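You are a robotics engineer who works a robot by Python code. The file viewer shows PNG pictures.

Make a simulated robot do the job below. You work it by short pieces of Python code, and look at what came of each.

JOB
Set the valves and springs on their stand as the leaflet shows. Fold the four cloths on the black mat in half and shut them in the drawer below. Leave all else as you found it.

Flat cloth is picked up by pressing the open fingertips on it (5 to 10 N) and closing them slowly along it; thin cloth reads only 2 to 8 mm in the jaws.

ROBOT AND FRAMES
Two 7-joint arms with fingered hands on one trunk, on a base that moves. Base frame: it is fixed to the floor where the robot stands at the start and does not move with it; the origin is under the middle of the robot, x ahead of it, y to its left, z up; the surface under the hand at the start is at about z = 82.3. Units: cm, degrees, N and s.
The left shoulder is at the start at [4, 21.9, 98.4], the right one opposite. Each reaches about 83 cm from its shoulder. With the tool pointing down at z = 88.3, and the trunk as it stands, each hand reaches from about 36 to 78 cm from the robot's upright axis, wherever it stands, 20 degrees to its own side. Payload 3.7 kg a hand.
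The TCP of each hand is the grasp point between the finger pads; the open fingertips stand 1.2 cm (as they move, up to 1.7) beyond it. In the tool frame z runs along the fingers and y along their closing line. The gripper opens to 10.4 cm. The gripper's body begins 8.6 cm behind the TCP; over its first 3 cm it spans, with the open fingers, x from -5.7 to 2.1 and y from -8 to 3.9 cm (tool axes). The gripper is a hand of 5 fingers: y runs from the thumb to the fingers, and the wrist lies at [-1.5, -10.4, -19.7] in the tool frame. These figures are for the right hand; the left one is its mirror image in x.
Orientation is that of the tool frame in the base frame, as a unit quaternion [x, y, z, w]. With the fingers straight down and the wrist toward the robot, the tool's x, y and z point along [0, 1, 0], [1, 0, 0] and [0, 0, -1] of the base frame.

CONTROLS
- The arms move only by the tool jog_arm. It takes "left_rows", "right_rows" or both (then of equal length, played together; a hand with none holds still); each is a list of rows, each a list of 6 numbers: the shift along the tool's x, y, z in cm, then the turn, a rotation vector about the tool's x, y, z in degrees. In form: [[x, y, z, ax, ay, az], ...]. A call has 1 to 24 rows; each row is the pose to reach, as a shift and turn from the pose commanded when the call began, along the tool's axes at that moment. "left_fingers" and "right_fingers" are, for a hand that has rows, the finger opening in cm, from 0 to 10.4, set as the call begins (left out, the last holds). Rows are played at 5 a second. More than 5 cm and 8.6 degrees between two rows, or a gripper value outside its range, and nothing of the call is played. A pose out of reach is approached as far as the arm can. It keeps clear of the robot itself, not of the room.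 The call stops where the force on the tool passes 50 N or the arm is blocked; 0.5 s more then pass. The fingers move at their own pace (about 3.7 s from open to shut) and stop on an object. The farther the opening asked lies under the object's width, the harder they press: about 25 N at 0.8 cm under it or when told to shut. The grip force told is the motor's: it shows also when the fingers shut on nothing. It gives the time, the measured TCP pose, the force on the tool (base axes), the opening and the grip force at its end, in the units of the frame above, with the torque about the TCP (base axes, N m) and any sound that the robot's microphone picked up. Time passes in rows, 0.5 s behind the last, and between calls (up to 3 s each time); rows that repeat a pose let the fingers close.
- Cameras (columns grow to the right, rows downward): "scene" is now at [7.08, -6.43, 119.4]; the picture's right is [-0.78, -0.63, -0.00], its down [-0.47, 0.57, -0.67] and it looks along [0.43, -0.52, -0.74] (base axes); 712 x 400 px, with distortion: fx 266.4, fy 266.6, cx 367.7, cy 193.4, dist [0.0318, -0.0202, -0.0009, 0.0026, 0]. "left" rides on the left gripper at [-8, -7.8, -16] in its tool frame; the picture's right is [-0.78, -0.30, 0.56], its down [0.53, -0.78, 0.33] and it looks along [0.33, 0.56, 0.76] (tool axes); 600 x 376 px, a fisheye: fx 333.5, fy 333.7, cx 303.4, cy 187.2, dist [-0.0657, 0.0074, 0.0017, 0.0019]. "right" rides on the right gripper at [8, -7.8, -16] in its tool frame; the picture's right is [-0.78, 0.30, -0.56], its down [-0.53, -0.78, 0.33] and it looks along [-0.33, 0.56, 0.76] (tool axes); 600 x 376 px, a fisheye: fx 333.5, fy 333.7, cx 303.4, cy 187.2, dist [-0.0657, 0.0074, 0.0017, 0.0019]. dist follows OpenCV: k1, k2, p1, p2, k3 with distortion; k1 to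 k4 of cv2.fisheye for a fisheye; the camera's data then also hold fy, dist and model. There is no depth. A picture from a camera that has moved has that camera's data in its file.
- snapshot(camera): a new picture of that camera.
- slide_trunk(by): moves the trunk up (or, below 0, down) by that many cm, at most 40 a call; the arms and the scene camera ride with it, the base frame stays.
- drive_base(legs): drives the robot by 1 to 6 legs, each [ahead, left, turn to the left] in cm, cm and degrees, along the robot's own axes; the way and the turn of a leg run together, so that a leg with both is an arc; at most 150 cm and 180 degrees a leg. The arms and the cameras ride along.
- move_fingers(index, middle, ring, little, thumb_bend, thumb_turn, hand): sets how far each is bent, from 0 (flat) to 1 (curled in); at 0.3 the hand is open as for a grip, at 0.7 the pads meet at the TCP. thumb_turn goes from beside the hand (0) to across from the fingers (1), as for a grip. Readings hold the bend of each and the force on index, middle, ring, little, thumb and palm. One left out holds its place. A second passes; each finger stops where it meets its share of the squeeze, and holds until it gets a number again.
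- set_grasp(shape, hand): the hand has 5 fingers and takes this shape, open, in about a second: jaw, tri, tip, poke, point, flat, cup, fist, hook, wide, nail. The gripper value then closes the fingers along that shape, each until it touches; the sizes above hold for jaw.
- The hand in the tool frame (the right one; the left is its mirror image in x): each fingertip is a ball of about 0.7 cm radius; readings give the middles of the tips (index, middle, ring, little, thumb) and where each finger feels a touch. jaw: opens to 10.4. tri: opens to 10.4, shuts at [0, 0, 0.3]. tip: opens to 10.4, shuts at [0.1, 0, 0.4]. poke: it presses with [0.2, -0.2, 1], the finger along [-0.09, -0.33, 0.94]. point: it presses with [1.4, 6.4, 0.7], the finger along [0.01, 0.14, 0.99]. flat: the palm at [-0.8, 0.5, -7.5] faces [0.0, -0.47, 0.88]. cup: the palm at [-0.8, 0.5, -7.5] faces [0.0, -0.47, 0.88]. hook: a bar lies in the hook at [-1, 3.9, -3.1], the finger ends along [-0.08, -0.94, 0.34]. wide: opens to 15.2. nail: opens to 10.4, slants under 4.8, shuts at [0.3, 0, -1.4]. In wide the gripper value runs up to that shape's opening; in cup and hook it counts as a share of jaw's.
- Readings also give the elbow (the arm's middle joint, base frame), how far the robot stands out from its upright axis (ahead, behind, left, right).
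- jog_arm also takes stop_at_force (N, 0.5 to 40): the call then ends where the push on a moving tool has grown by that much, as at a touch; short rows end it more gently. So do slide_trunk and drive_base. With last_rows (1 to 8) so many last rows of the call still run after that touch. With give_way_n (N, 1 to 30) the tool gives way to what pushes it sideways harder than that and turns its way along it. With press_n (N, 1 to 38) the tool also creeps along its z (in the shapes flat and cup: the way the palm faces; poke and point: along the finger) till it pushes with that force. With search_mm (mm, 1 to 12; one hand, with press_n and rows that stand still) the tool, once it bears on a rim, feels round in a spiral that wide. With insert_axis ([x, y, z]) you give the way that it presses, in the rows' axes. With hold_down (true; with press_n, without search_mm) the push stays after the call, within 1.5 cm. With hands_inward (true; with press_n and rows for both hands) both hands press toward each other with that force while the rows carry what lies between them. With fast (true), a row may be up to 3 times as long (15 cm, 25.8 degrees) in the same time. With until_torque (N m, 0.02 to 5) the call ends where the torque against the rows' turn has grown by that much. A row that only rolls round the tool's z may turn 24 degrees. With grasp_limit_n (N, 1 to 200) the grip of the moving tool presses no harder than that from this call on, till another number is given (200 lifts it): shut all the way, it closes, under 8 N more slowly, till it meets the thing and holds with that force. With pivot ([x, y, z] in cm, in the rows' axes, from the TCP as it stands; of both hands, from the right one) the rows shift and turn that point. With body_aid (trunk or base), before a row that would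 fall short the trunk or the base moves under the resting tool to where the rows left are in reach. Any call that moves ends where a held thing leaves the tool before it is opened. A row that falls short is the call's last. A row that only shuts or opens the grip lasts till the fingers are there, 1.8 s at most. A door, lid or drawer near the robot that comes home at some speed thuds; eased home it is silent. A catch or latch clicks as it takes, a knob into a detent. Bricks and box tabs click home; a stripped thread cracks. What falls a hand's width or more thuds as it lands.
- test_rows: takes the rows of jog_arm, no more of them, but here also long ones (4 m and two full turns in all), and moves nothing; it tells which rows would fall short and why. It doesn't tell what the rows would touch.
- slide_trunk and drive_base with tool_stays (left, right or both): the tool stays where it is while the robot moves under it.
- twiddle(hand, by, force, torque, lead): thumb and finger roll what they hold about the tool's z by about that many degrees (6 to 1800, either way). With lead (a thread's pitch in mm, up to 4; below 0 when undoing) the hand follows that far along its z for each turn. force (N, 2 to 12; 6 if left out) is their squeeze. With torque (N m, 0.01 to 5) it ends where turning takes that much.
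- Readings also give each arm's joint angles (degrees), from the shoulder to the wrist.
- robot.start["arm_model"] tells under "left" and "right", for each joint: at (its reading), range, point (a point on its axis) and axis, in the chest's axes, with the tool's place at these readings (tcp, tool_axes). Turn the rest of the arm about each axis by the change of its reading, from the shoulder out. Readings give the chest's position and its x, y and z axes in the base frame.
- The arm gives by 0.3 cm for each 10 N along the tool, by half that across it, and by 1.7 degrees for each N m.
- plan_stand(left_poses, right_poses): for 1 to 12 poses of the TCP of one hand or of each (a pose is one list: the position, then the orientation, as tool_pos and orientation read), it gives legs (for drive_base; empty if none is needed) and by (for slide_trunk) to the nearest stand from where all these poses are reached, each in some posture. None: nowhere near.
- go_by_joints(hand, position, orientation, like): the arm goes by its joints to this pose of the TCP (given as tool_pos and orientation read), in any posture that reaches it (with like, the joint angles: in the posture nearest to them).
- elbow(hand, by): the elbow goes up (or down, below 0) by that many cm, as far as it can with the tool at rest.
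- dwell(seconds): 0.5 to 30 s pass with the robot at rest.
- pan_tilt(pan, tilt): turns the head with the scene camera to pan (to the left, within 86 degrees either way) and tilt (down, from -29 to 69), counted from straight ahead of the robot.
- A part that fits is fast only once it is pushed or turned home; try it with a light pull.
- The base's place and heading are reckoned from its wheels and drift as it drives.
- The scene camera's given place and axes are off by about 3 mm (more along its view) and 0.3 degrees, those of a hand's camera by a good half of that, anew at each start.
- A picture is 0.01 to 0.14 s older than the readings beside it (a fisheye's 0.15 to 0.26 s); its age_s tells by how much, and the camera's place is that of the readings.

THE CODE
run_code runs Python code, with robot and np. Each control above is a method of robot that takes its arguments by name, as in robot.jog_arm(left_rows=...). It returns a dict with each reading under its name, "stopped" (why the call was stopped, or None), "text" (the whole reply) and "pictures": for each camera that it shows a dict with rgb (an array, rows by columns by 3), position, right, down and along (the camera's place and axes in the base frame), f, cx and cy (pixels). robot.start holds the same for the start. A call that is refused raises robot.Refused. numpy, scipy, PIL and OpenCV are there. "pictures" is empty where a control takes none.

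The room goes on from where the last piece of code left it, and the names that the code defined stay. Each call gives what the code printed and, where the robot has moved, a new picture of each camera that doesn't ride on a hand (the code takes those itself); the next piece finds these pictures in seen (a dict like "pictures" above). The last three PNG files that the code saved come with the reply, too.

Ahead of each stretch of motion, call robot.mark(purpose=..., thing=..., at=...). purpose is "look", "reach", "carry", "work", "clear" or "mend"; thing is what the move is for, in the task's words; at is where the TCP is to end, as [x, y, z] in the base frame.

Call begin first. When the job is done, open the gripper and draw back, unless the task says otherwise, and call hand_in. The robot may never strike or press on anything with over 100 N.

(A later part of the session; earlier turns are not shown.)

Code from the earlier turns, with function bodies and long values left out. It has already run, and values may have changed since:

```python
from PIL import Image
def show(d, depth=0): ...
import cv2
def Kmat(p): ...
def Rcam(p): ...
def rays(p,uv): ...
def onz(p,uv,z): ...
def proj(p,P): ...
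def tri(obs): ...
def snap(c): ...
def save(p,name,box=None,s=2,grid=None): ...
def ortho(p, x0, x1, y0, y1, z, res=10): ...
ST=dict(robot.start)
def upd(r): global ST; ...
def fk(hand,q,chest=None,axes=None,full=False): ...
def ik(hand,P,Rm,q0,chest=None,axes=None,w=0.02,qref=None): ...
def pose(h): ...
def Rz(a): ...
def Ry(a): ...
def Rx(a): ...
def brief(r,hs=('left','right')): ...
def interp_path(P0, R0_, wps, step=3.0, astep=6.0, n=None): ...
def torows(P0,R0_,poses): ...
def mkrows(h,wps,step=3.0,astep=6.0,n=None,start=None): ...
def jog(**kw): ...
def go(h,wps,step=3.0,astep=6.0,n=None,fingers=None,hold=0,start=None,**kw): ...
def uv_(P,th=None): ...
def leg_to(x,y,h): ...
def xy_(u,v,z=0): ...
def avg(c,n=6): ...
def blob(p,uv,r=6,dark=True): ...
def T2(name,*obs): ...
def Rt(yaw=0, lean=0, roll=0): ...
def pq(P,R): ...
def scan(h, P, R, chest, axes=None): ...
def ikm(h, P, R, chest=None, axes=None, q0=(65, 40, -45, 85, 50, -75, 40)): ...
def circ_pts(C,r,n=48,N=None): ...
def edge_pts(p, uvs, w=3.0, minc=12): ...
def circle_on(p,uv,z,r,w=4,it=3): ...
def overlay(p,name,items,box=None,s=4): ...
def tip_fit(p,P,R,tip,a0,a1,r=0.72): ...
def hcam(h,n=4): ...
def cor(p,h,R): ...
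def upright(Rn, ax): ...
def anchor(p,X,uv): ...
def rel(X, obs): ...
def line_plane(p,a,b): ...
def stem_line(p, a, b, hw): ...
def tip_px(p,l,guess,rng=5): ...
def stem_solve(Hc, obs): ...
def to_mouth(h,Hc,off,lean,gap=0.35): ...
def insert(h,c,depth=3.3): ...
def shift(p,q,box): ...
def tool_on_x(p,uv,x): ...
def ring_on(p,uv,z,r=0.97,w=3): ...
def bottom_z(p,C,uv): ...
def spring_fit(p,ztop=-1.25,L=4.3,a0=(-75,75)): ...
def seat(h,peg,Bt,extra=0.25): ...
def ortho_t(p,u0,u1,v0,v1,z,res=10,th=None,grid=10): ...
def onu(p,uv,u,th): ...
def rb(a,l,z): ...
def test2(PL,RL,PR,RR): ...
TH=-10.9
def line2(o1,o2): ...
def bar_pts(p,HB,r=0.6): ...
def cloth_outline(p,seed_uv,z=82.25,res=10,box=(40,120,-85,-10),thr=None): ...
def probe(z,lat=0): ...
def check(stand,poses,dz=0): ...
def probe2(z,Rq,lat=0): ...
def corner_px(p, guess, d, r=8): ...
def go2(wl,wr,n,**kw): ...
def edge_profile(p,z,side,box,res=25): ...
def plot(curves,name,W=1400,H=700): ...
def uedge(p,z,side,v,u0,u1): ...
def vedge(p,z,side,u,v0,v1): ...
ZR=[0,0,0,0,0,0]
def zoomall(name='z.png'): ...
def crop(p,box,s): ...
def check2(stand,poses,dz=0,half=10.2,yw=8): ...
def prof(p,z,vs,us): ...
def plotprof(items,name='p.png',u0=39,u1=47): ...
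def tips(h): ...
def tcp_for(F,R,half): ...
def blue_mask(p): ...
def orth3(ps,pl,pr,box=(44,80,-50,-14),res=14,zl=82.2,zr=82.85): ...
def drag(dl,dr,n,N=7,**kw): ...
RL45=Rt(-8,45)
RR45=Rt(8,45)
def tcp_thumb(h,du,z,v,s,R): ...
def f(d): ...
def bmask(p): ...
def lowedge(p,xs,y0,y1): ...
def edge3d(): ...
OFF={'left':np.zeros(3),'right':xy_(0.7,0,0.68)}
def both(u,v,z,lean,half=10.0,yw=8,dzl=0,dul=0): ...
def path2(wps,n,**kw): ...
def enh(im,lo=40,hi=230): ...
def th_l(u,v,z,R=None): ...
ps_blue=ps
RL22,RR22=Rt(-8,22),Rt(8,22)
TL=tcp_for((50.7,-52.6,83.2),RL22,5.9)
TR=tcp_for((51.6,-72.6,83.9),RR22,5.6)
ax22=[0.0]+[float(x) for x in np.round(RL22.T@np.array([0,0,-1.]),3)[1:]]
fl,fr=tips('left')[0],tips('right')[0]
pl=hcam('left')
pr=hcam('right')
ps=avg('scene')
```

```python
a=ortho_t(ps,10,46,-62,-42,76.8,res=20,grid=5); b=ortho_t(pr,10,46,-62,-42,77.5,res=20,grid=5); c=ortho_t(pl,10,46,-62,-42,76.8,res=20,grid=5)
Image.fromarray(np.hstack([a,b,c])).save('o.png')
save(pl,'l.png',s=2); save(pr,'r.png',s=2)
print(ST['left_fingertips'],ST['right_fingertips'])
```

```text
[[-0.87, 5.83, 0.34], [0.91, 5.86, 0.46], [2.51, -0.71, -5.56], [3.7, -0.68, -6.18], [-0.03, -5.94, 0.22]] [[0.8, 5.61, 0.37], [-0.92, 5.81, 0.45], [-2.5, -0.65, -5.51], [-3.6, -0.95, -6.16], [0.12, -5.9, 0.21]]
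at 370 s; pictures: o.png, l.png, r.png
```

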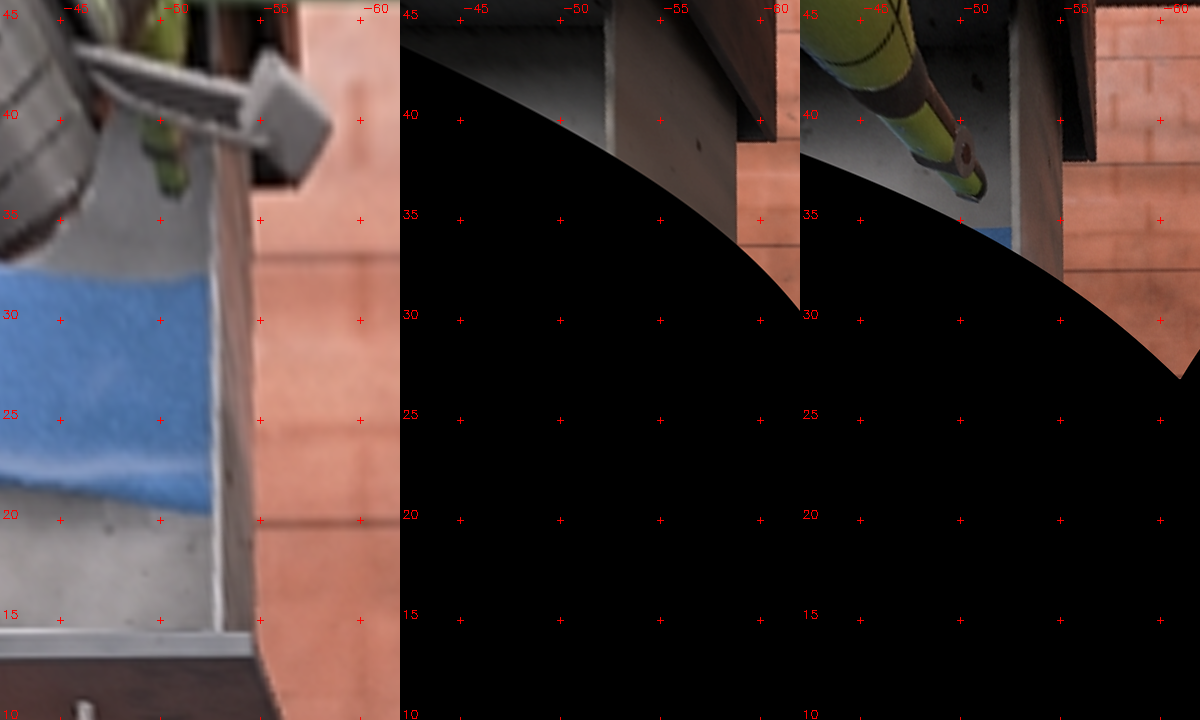

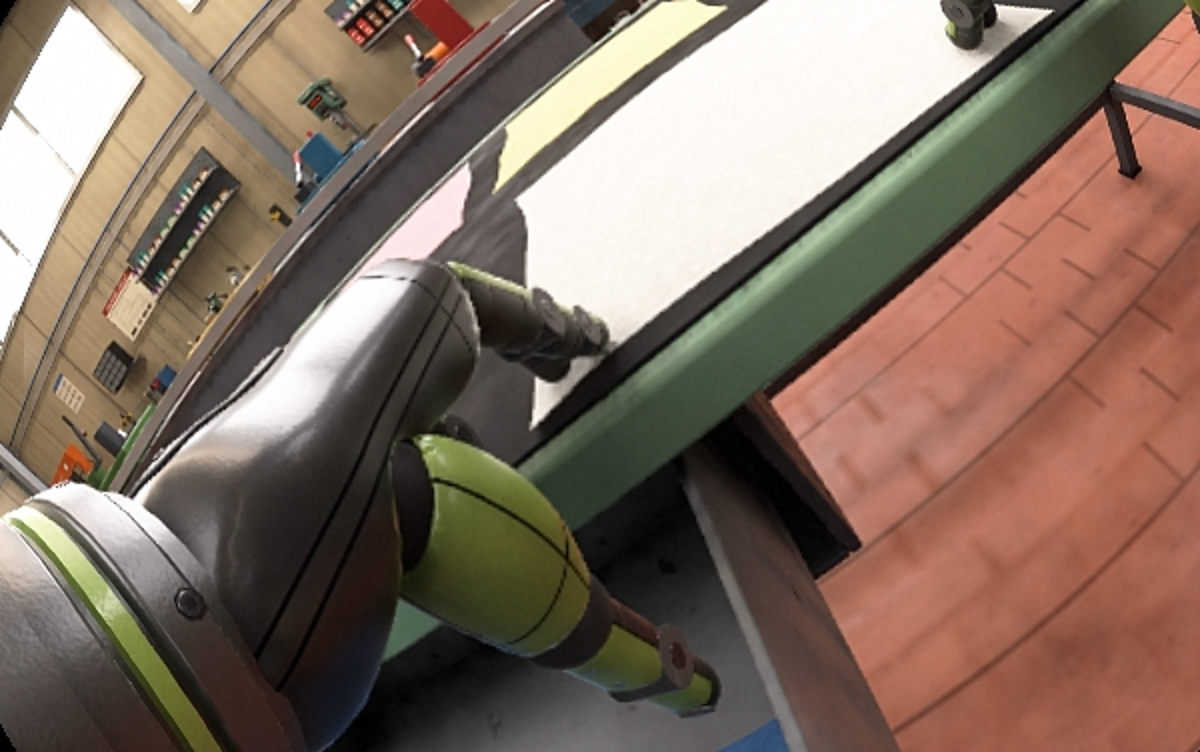

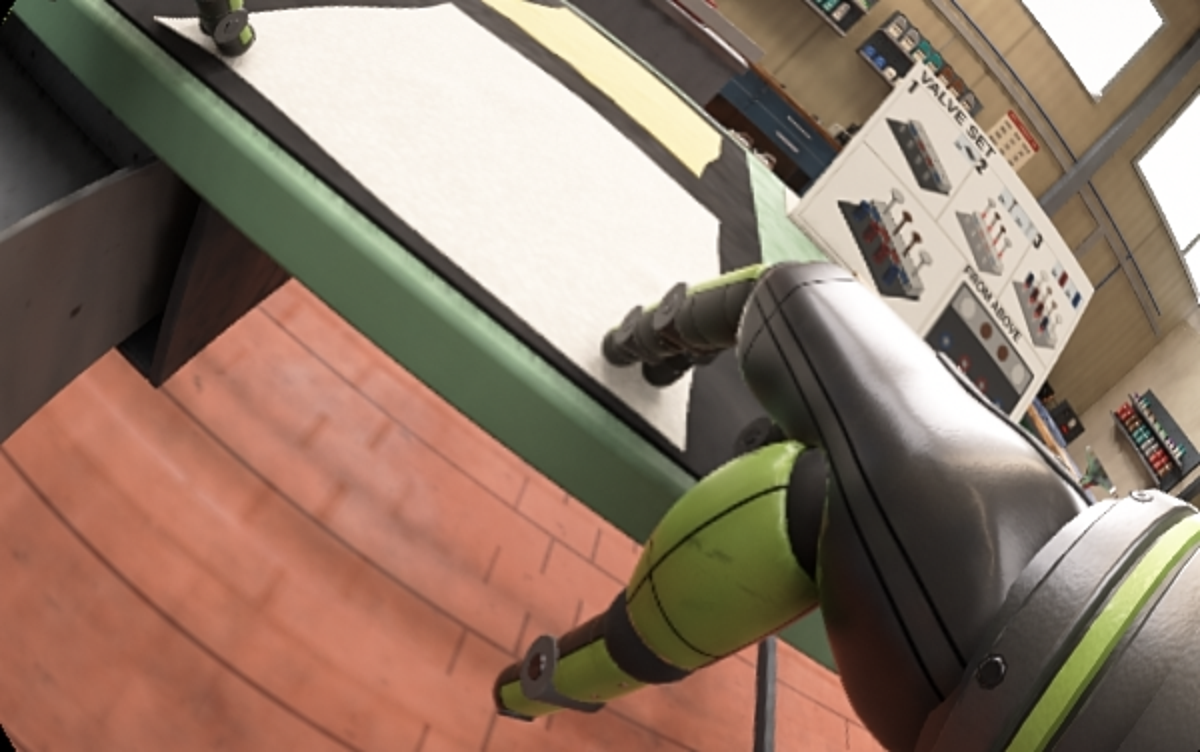

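```python
RLa,RRa=Rt(-13,31),Rt(8,31)
TL=tcp_for((50.9,-52.6,83.1),RLa,5.85); TR=tcp_for((50.5,-72.6,83.8),RRa,5.7)
robot.mark(purpose='mend',thing='white cloth',at=[float(x) for x in TL])
Pl,Rl=pose('left'); Pr,Rr=pose('right')
r=go2([(Pl+[0,0,1.4],Rl),(TL+xy_(-0.3,0,1.2),RLa)],[(Pr+[0,0,1.4],Rr),(TR+xy_(-0.3,0,1.2),RRa)],[2,3])
r=go2([(TL,RLa)],[(TR,RRa)],[2])
print(tips('left'),tips('right'))
ax31=[0.0]+[float(x) for x in np.round(RRa.T@np.array([0,0,-1.]),3)[1:]]
robot.mark(purpose='work',thing='white cloth',at=[float(x) for x in TL+xy_(-4.8,0,-0.6)])
r=jog(left_rows=[ZR]*6,right_rows=[ZR]*6,press_n=7.5,insert_axis=ax31)
print(tips('left'),tips('right'))
fl,fr=tips('left')[0],tips('right')[0]
if abs(fl[2]-82.66)<0.5 and abs(fr[2]-83.36)<0.5:
    r=drag((-4.6,0),(-3.7,0),20,N=7.5)
    print(tips('left'),tips('right'))
pl=hcam('left'); pr=hcam('right'); ps=avg('scene')
orth3(ps,pl,pr,box=(38,60,-82,-44),res=20)
```

```text
t 372.1 stopped None
  left [34.68, -59.1, 80.88] [0.808, 0.53, 0.141, 0.213] F [0.0, 0.2, 0.1] T [0.0, 0.04, -0.02] open 10.35 grip 0.1 ff [0.0, 0.0, 0.0, 0.0, 0.0, 0.0] q [48.6, 32.2, -62.5, 89.3, 4.0, -42.5, 58.8] elb [1.2, -26.0, 93.39]
  right [30.21, -80.52, 81.64] [0.701, 0.665, 0.175, 0.189] F [-1.1, -0.6, -0.9] T [0.07, -0.21, 0.06] open 9.69 grip 0.2 ff [0.0, 0.1, 0.1, 0.0, 0.0, 0.0] q [51.0, 31.7, -66.3, 91.7, -0.4, -50.4, 66.7] elb [-11.78, -99.2, 94.0]
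  > left joints allow a turn about the tool's z of: [40.0, -170.0]
  > right joints allow a turn about the tool's z of: [170.0, -340.0]
t 373.0 stopped None
  left [35.25, -59.26, 80.47] [0.807, 0.525, 0.148, 0.226] F [0.1, 0.3, 0.1] T [0.0, 0.04, -0.03] open 10.35 grip 0.1 ff [0.0, 0.0, 0.0, 0.1, 0.0, 0.0] q [47.6, 31.5, -61.8, 87.5, 1.3, -39.5, 59.7] elb [0.9, -26.3, 92.89]
  right [30.84, -80.56, 81.19] [0.698, 0.665, 0.186, 0.192] F [-0.9, -0.6, -1.0] T [0.07, -0.19, 0.07] open 9.69 grip 0.1 ff [0.0, 0.0, 0.1, 0.0, 0.1, 0.1] q [50.2, 31.1, -65.8, 89.8, -2.3, -47.8, 67.7] elb [-11.91, -98.9, 93.68]
  > left joints allow a turn about the tool's z of: [150.0, -170.0]
  > right joints allow a turn about the tool's z of: [160.0, -340.0]
(array([ 50.87, -52.69,  83.22]), array([ 40.98, -50.44,  77.19])) (array([ 50.73, -72.54,  83.91]), array([ 40.6 , -73.85,  77.97]))
t 374.7 stopped None
  left [35.28, -59.16, 79.71] [0.806, 0.523, 0.153, 0.231] F [-0.4, 1.0, 6.2] T [-0.13, -0.29, 0.01] open 10.38 grip 0.1 ff [0.1, 0.1, 0.0, 0.0, 0.0, 0.0] q [46.0, 30.8, -60.9, 85.9, -1.5, -37.6, 60.6] elb [0.5, -26.61, 92.19]
  right [30.84, -80.57, 80.34] [0.696, 0.662, 0.192, 0.199] F [-3.5, -1.1, 6.3] T [0.06, -0.64, 0.06] open 9.87 grip 0.1 ff [0.2, 0.2, 0.1, 0.0, 0.0, 0.1] q [48.5, 30.4, -65.1, 88.2, -5.6, -45.9, 69.2] elb [-12.19, -98.49, 92.89]
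  > left_mean force: [-0.32, 0.86, 3.6]
  > right_mean force: [-2.38, -0.74, 3.09]
  > left joints allow a turn about the tool's z of: [140.0, -170.0]
  > right joints allow a turn about the tool's z of: [160.0, -340.0]
(array([ 50.91, -52.6 ,  82.72]), array([ 41.04, -50.32,  76.36])) (array([ 50.77, -72.55,  83.21]), array([ 40.66, -73.84,  77.03]))
t 379.2 stopped None
  left [30.99, -58.35, 79.94] [0.805, 0.525, 0.152, 0.232] F [4.8, -0.9, 7.3] T [-0.16, -0.16, 0.07] open 10.11 grip 0.0 ff [0.1, 0.1, 0.0, 0.0, 0.1, 0.1] q [40.6, 34.8, -59.1, 97.5, -4.6, -43.6, 62.2] elb [-1.59, -24.21, 91.21]
  right [27.46, -79.9, 80.56] [0.696, 0.662, 0.193, 0.199] F [4.4, -1.1, 7.6] T [0.08, -0.55, 0.02] open 9.6 grip 0.0 ff [0.2, 0.1, 0.0, 0.0, 0.0, 0.1] q [44.7, 33.5, -64.2, 97.4, -7.7, -50.9, 69.9] elb [-14.3, -99.7, 92.09]
  > left joints allow a turn about the tool's z of: [330.0, -180.0]
  > right joints allow a turn about the tool's z of: [170.0, -330.0]
(array([ 46.36, -52.64,  82.62]), array([ 36.67, -50.37,  76.59])) (array([ 47.09, -72.57,  83.28]), array([ 37.22, -73.82,  77.24]))
at 379 s; pictures: scene, o.png
```

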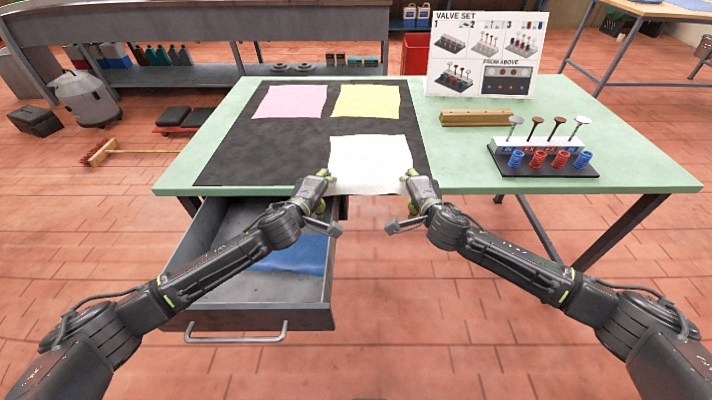

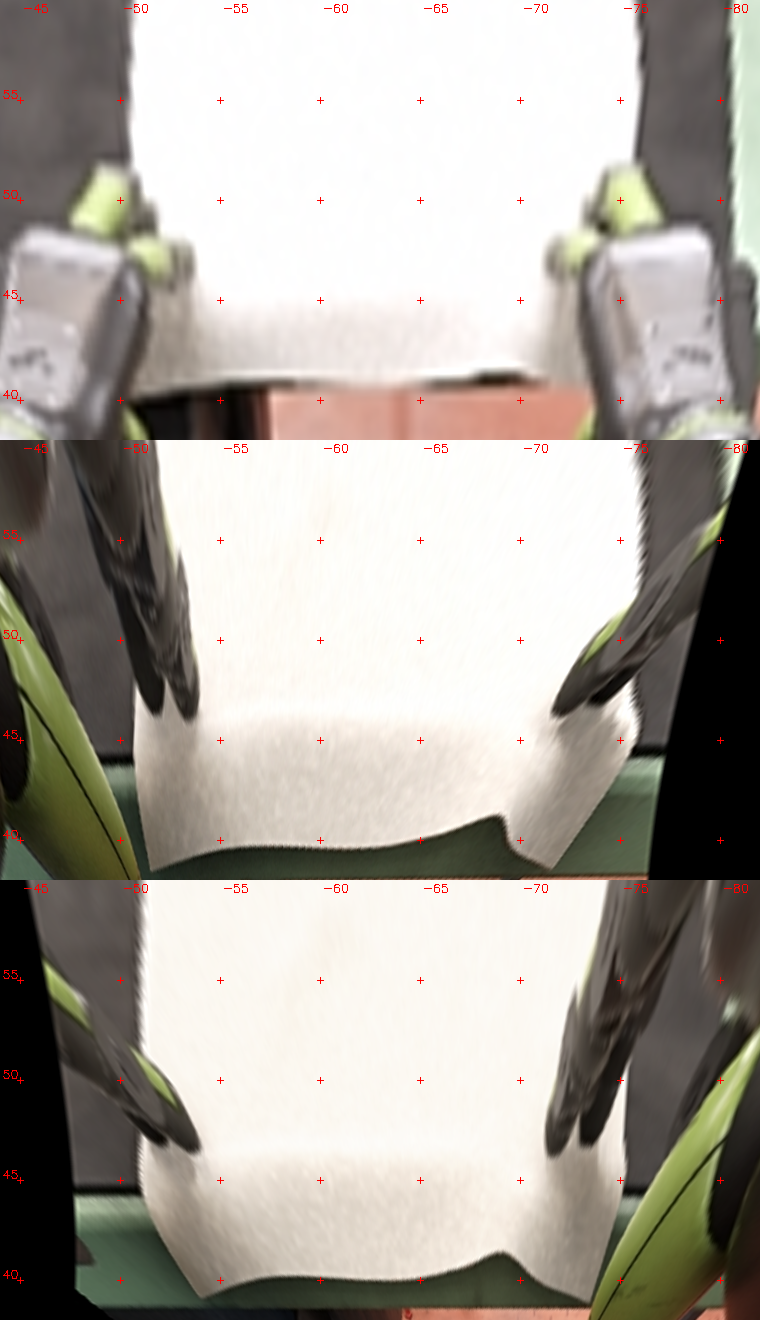

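```python
save(pl,'l.png',s=2,grid=20); save(pr,'r.png',s=2,grid=20)
def o2px(p,u,v,z): return proj(p,xy_(u,v,z))[0]
for nm,a,b in(('nl',(38.5,-51.6),(39.1,-54.1)),('nr',(38.6,-71.6),(38.9,-73.5))):
    X,e=tri([(pl,o2px(pl,*a,82.2)),(dict(pr,position=pr['position']-OFF['right']),o2px(pr,*b,82.85))]); print(nm,uv_(X),e)
```

```text
nl [ 42.01 -50.44  80.25] [array([0.7, 0.9]), array([ 0.6, -0.8])]
nr [ 41.52 -75.03  80.48] [array([1.5, 1.5]), array([ 1.4, -2.2])]
at 379 s; pictures: l.png, r.png
```

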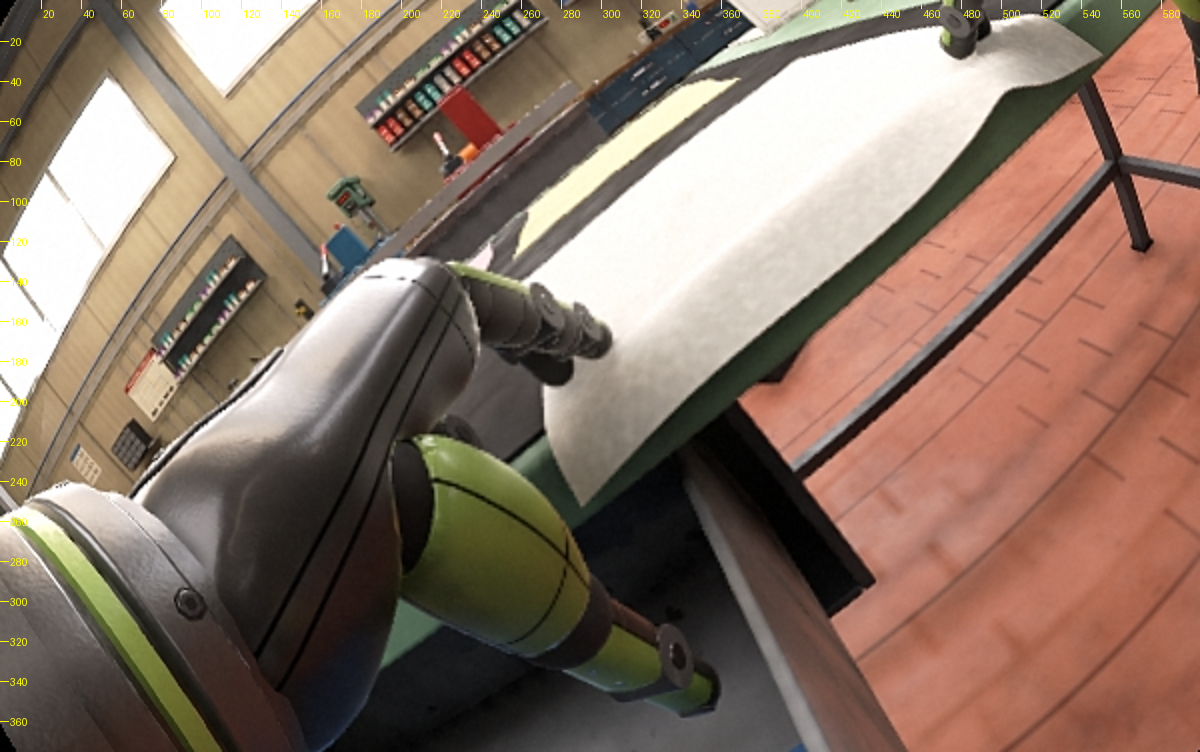

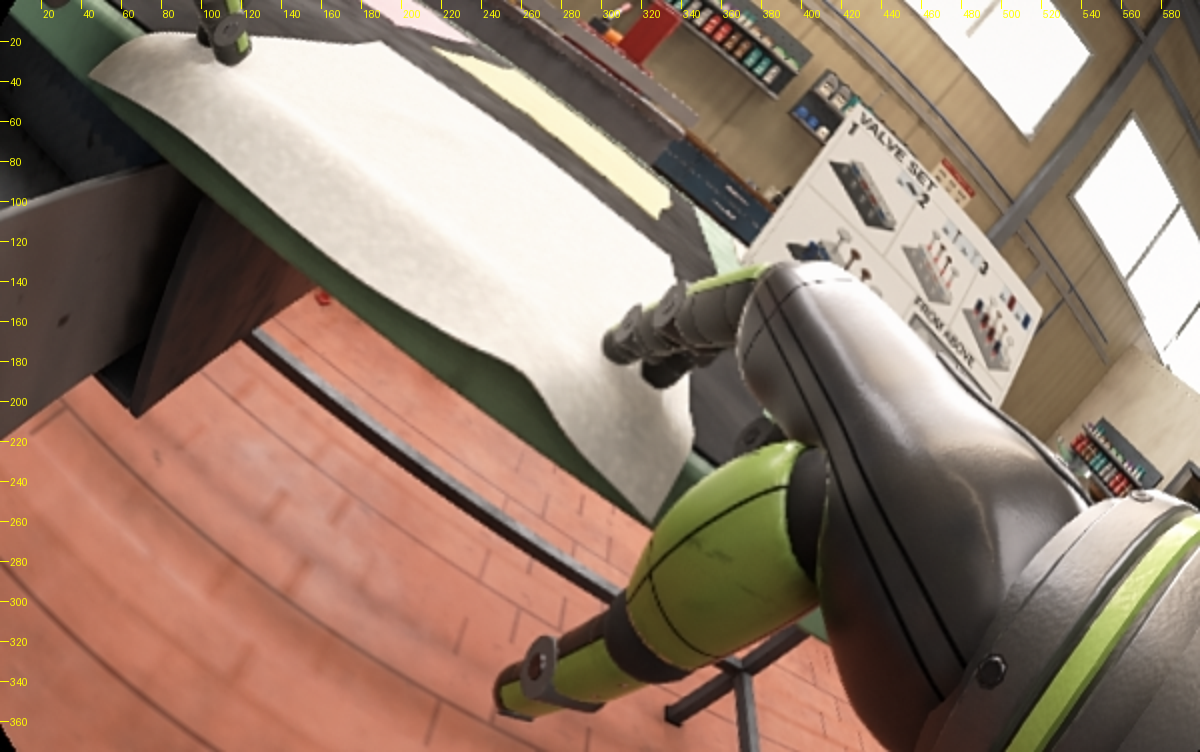

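```python
vL,vR=-52.7,-72.7
Pl,Rl=pose('left'); Pr,Rr=pose('right')
TL=tcp_thumb('left',-1.15,78.6,vL,8.5,RL45); TR=tcp_thumb('right',-1.15,78.6,vR,8.5,RR45)
robot.mark(purpose='reach',thing='white cloth',at=[float(x) for x in TL])
r=go2([(Pl+[0,0,2.3],Rl),(TL+xy_(-2.0,0,0.9),RL45)],[(Pr+[0,0,2.0],Rr),(TR+xy_(-2.0,0,0.7),RR45)],[2,5],left_fingers=7.05,right_fingers=7.05)
print(tips('left'),tips('right'))
r=go2([(TL,RL45)],[(TR,RR45)],[3],stop_at_force=6)
print(tips('left'),tips('right'))
pl=hcam('left'); pr=hcam('right')
save(pl,'l.png',s=2,grid=20); save(pr,'r.png',s=2,grid=20)
```

```text
t 381.3 stopped None
  left [32.38, -60.31, 82.06] [0.756, 0.537, 0.218, 0.305] F [0.2, 0.1, 0.2] T [0.02, 0.05, -0.02] open 7.02 grip 0.1 ff [0.0, 0.0, 0.0, 0.0, 0.0, 0.0] q [33.9, 27.3, -52.7, 95.1, -27.5, -42.6, 71.2] elb [-3.5, -27.52, 87.69]
  right [29.42, -79.33, 82.48] [0.671, 0.64, 0.258, 0.272] F [-1.1, -0.7, -1.2] T [0.05, -0.21, 0.09] open 6.99 grip 0.1 ff [0.0, 0.0, 0.0, 0.1, 0.0, 0.0] q [39.6, 30.2, -60.0, 94.5, -27.0, -45.1, 77.9] elb [-15.09, -97.89, 89.9]
  > left joints allow a turn about the tool's z of: [320.0, -90.0]
  > right joints allow a turn about the tool's z of: [120.0, -320.0]
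(array([ 46.46, -53.57,  84.71]), array([ 40.38, -52.62,  78.85])) (array([ 47.2 , -71.92,  85.13]), array([ 41.07, -72.72,  79.25]))
t 382.7 stopped None
  left [34.49, -60.72, 81.78] [0.753, 0.537, 0.22, 0.312] F [0.0, 0.4, 0.5] T [0.01, 0.09, -0.04] open 7.02 grip 0.0 ff [0.0, 0.0, 0.1, 0.0, 0.0, 0.1] q [35.3, 25.0, -51.9, 89.4, -29.4, -38.7, 72.8] elb [-2.9, -28.69, 87.71]
  right [31.54, -79.73, 82.51] [0.67, 0.637, 0.263, 0.275] F [-1.2, -0.7, -1.3] T [0.04, -0.24, 0.09] open 6.96 grip 0.2 ff [0.0, 0.0, 0.0, 0.0, 0.0, 0.0] q [41.9, 28.4, -60.5, 89.2, -28.0, -42.3, 79.9] elb [-13.78, -97.31, 90.3]
  > left joints allow a turn about the tool's z of: [320.0, -90.0]
  > right joints allow a turn about the tool's z of: [140.0, -320.0]
(array([ 48.58, -53.55,  84.48]), array([ 42.57, -52.65,  78.53])) (array([ 49.32, -71.93,  85.2 ]), array([ 43.26, -72.68,  79.25]))
at 383 s; pictures: scene, l.png, r.png
```

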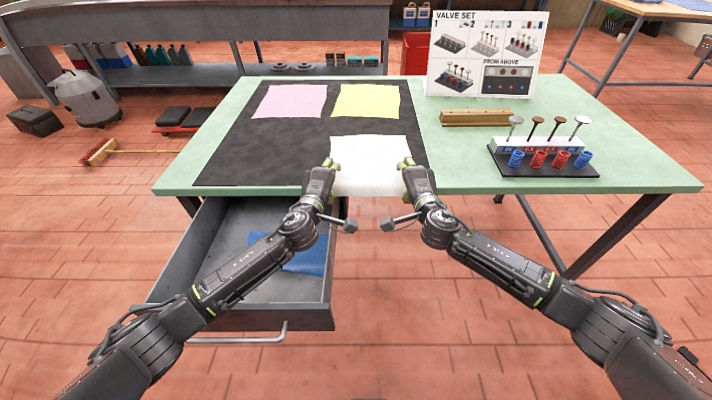

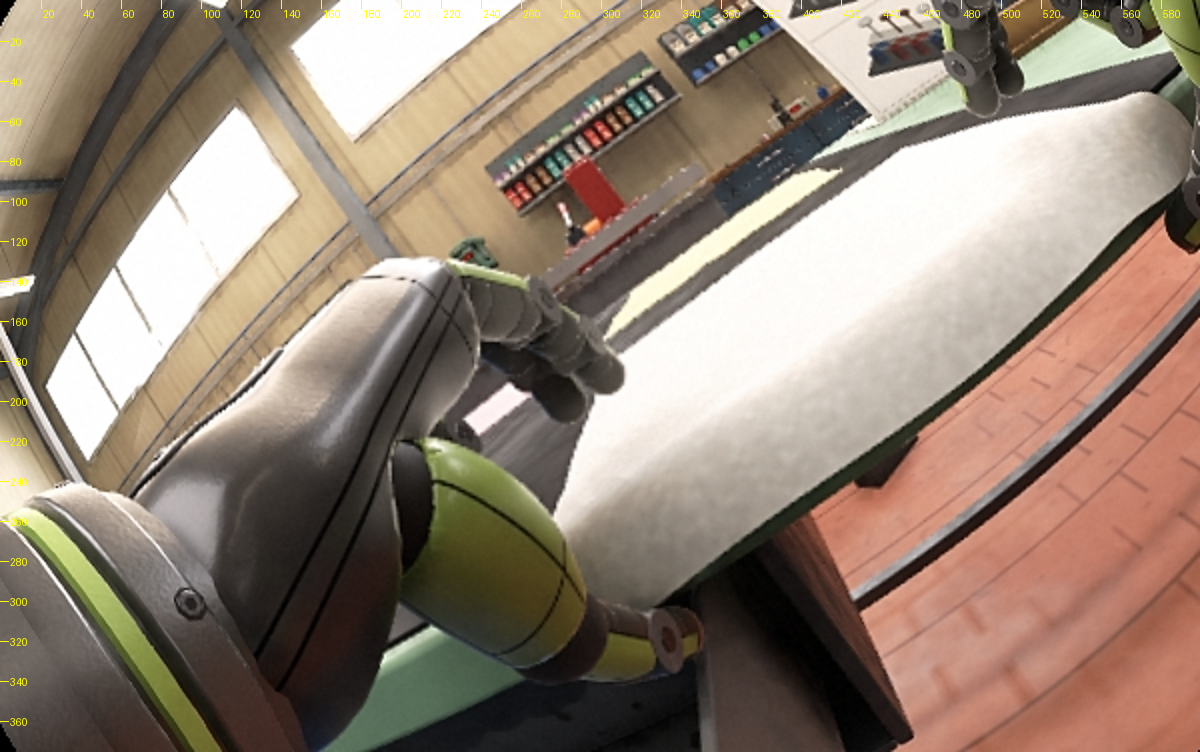

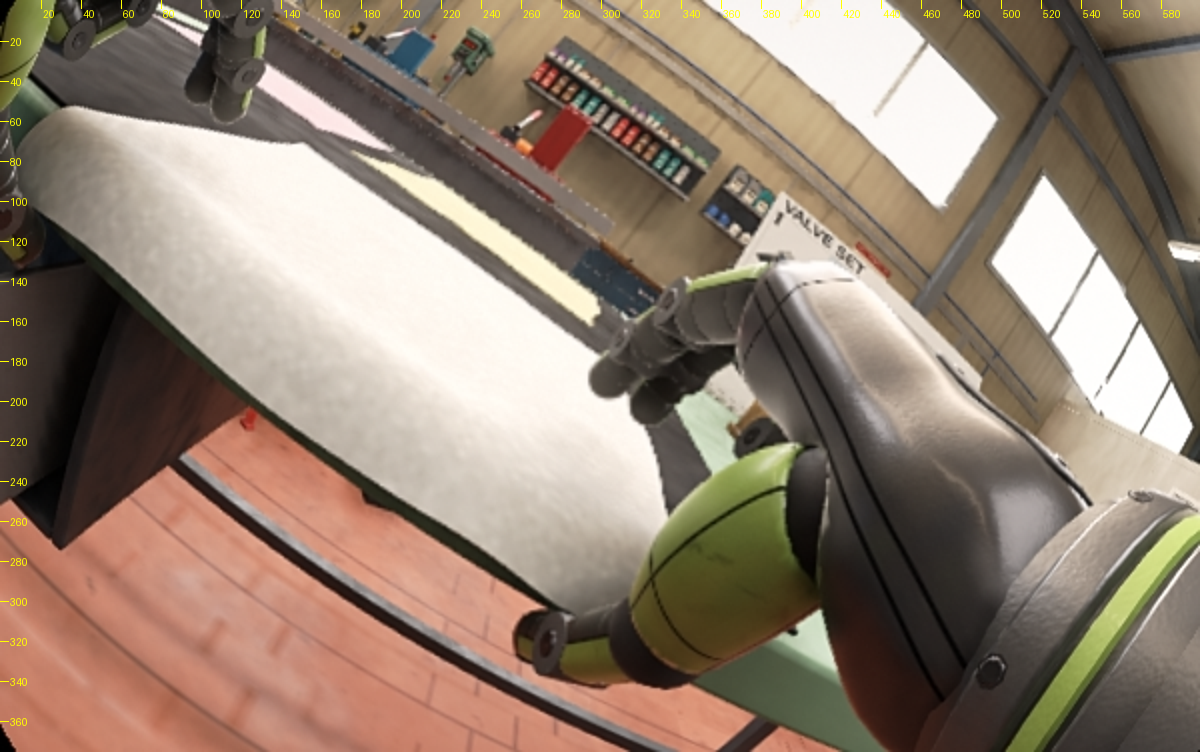

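```python
ps=avg('scene',8)
save(ps,'s.png',box=(290,120,450,240),s=8,grid=10)
print('far edge now',[round(float(uedge(ps,82.25,'far',v,64,76)),2) for v in(-52.5,-57,-62,-68,-72.6)])
print('cams',uv_(ps['position']),uv_(pl['position']),uv_(pr['position']-OFF['right']))
prc=dict(pr,position=pr['position']-OFF['right'])
def face_view(p,u,v0=-46,v1=-80,z0=75,z1=85,res=30):
    vs=np.arange(v0,v1,-1/res); zs=np.arange(z1,z0,-1/res); Z,V=np.meshgrid(zs,vs,indexing='ij')
    P=np.c_[np.full(Z.size,u),V.ravel(),Z.ravel()]@Rz(TH).T; uv=proj(p,P).astype(np.float32)
    im=cv2.remap(p['rgb'],uv[:,0].reshape(Z.shape),uv[:,1].reshape(Z.shape),cv2.INTER_CUBIC)
    for z in range(int(z0)+1,int(z1)):
        y=int((z1-z)*res); cv2.putText(im,'%d'%z,(2,y-2),0,0.4,(255,0,0),1)
        for v in np.arange(np.floor(v0/5)*5,v1,-5): cv2.drawMarker(im,(int((v0-v)*res),y),(255,0,0),cv2.MARKER_CROSS,7,1)
    for v in np.arange(np.floor(v0/5)*5,v1,-5): cv2.putText(im,'%d'%v,(int((v0-v)*res)+2,12),0,0.4,(255,0,0),1)
    return im
Image.fromarray(np.vstack([face_view(p,42.3) for p in(ps,pl,prc)])).save('o.png')
```

```text
far edge now [68.63, 69.34, 70.09, 69.23, 69.53]
cams [ -8.81 -62.72 132.37] [ 27.56 -58.77  87.74] [ 27.65 -66.68  87.85]
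at 383 s; pictures: s.png, o.png
```

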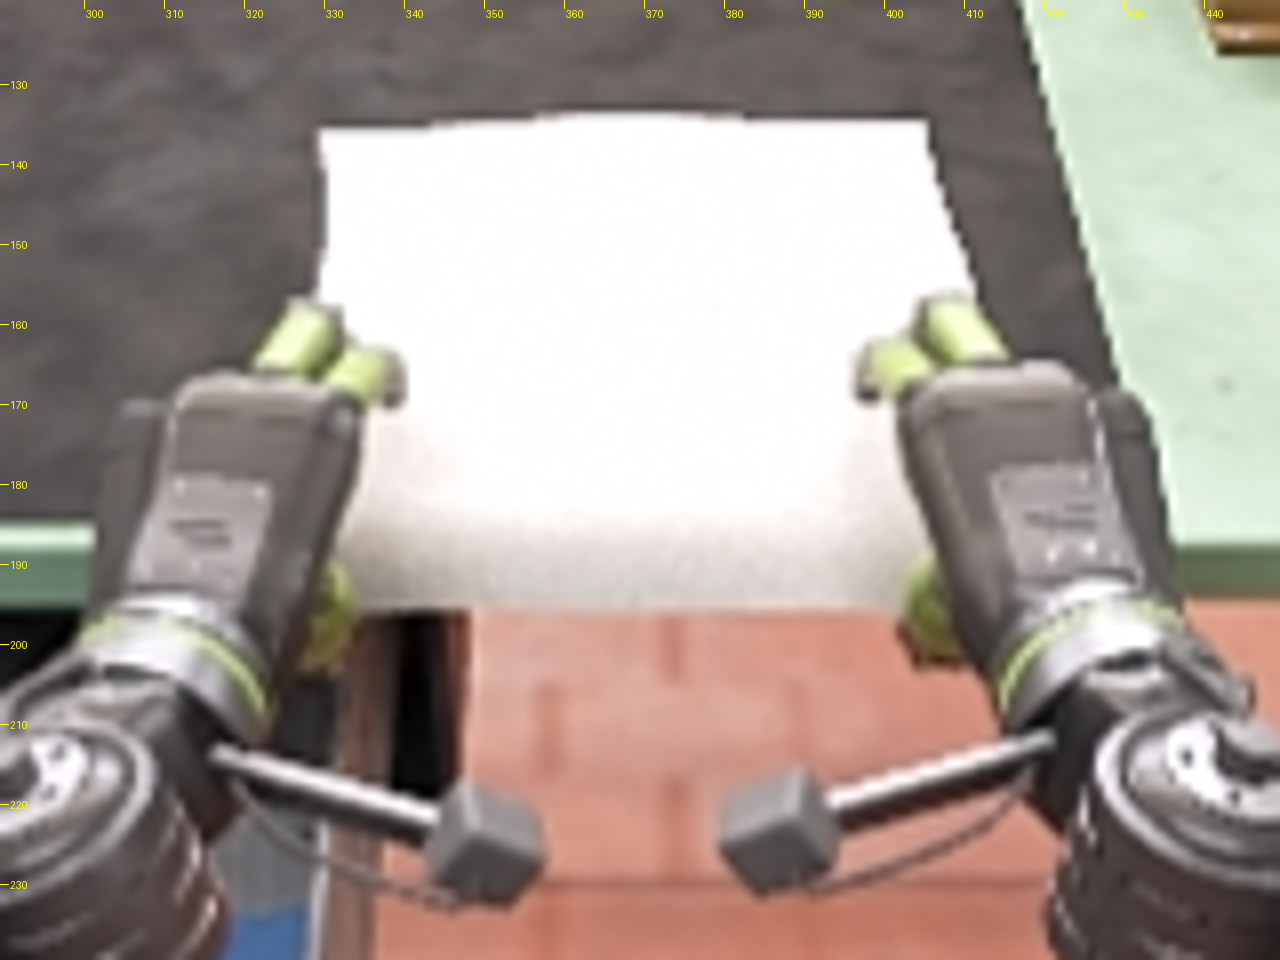

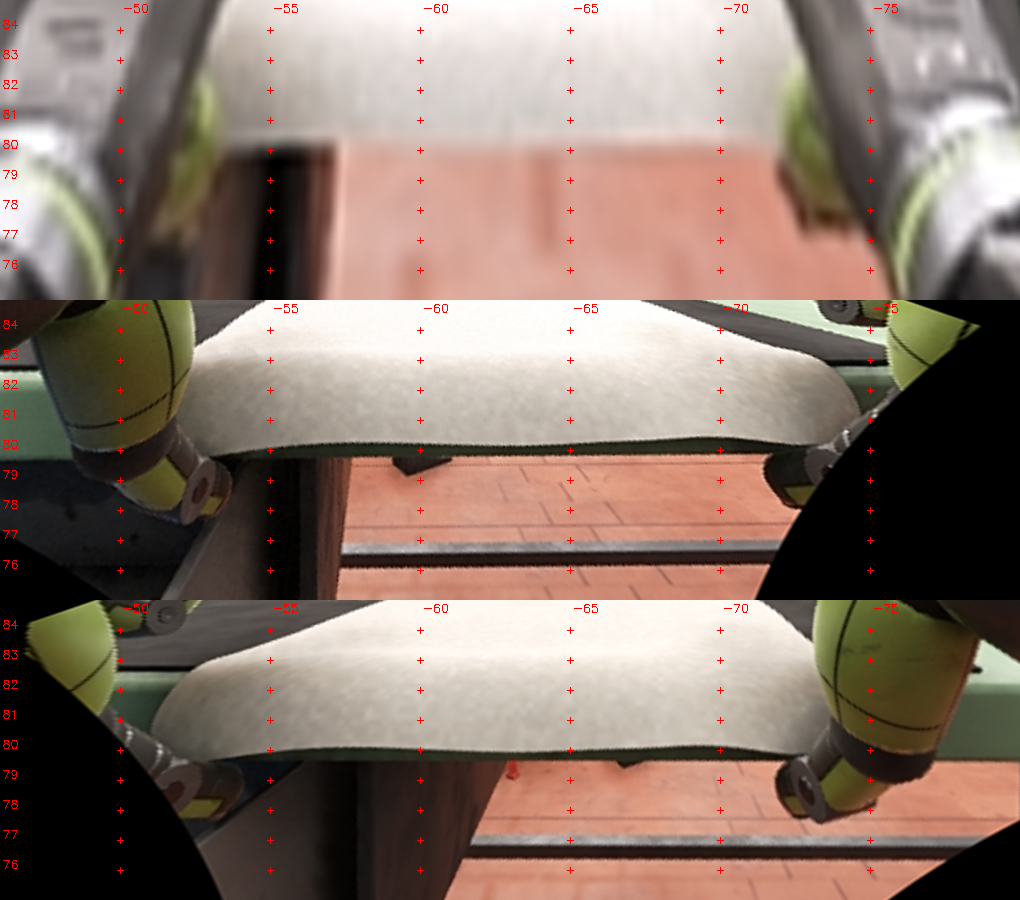

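```python
def thumbs(du,z,s): return tcp_thumb('left',du,z,vL,s,RL45),tcp_thumb('right',du,z,vR,s,RR45)
a=thumbs(-0.85,78.7,8.5); b=thumbs(-0.85,80.3,8.5)
robot.mark(purpose='reach',thing='white cloth',at=[float(x) for x in b[0]])
r=go2([(a[0],RL45),(b[0],RL45)],[(a[1],RR45),(b[1],RR45)],[1,5],stop_at_force=6)
print(tips('left'),tips('right'))
pl=hcam('left'); pr=hcam('right')
save(pl,'l.png',s=2,grid=20); save(pr,'r.png',s=2,grid=20)
```

```text
t 384.2 stopped None
  left [34.8, -60.84, 83.53] [0.753, 0.537, 0.22, 0.312] F [-0.1, 0.2, -0.2] T [-0.01, -0.01, -0.01] open 7.05 grip 0.2 ff [0.1, 0.1, 0.0, 0.0, 0.0, 0.1] q [37.9, 26.0, -53.2, 90.9, -25.9, -40.7, 71.4] elb [-1.91, -28.4, 88.69]
  right [31.85, -79.79, 84.1] [0.672, 0.633, 0.263, 0.279] F [-1.1, -0.5, -1.4] T [0.04, -0.25, 0.07] open 6.99 grip 0.0 ff [0.0, 0.0, 0.0, 0.0, 0.1, 0.0] q [43.3, 28.6, -60.3, 90.4, -25.9, -43.9, 78.2] elb [-13.3, -97.41, 90.8]
  > left joints allow a turn about the tool's z of: [320.0, -100.0]
  > right joints allow a turn about the tool's z of: [170.0, -330.0]
(array([ 48.9 , -53.61,  86.23]), array([ 42.8 , -52.82,  80.26])) (array([ 49.63, -71.97,  86.81]), array([ 43.6 , -72.66,  80.82]))
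at 384 s; pictures: scene, l.png, r.png
```

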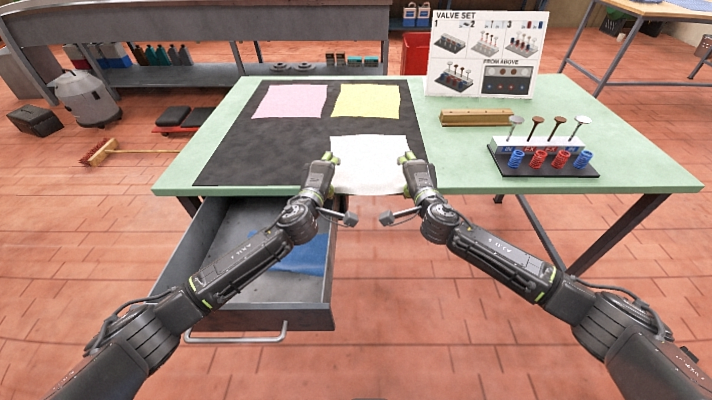

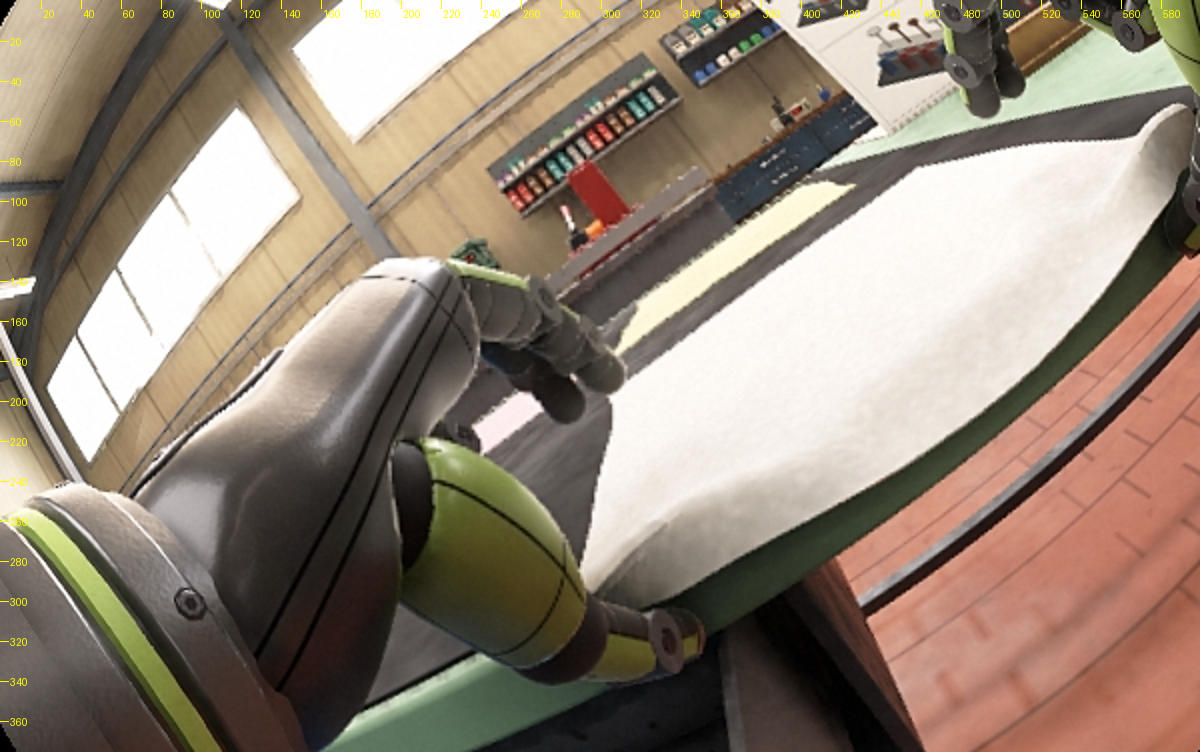

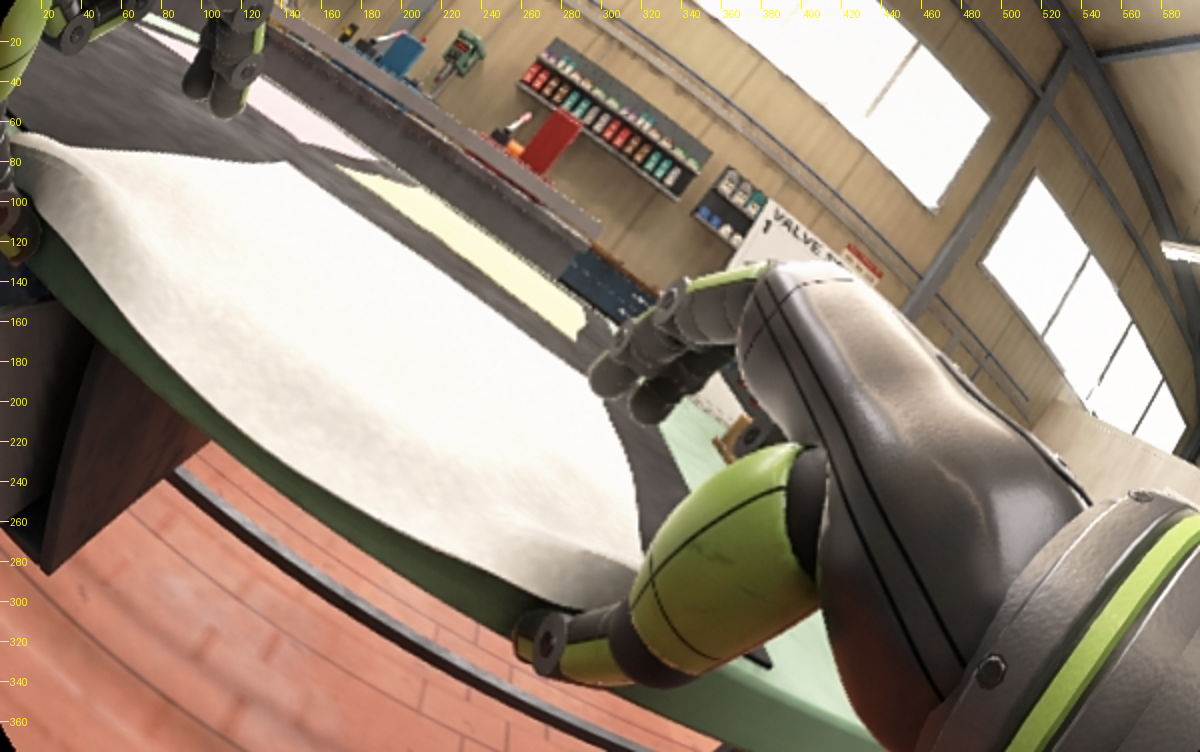

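```python
a=thumbs(-1.1,81.6,4.45)
robot.mark(purpose='reach',thing='white cloth',at=[float(x) for x in a[0]])
r=go2([(a[0],RL45)],[(a[1],RR45)],[7],left_fingers=3.0,right_fingers=3.0)
print(tips('left'),tips('right'))
pl=hcam('left'); pr=hcam('right')
save(pl,'l.png',s=2,grid=20); save(pr,'r.png',s=2,grid=20)
```

```text
t 386.1 stopped None
  left [33.27, -60.25, 83.41] [0.751, 0.537, 0.225, 0.311] F [0.3, 0.2, 0.0] T [0.01, 0.05, -0.04] open 3.12 grip 0.2 ff [0.1, 0.1, 0.1, 0.0, 0.1, 0.1] q [35.5, 27.3, -52.8, 94.8, -27.2, -42.7, 71.2] elb [-2.9, -27.6, 88.2]
  right [30.21, -79.63, 84.15] [0.669, 0.636, 0.264, 0.278] F [-1.0, -0.4, -1.3] T [0.04, -0.23, 0.05] open 2.94 grip 0.0 ff [0.0, 0.0, 0.1, 0.0, 0.1, 0.1] q [41.5, 30.4, -60.0, 94.5, -26.0, -45.2, 77.7] elb [-14.39, -98.2, 90.5]
  > left joints allow a turn about the tool's z of: [320.0, -90.0]
  > right joints allow a turn about the tool's z of: [130.0, -320.0]
(array([ 45.9 , -53.11,  84.71]), array([ 42.64, -52.61,  81.5 ])) (array([ 46.51, -72.24,  85.38]), array([ 43.33, -72.69,  82.46]))
at 386 s; pictures: scene, l.png, r.png
```

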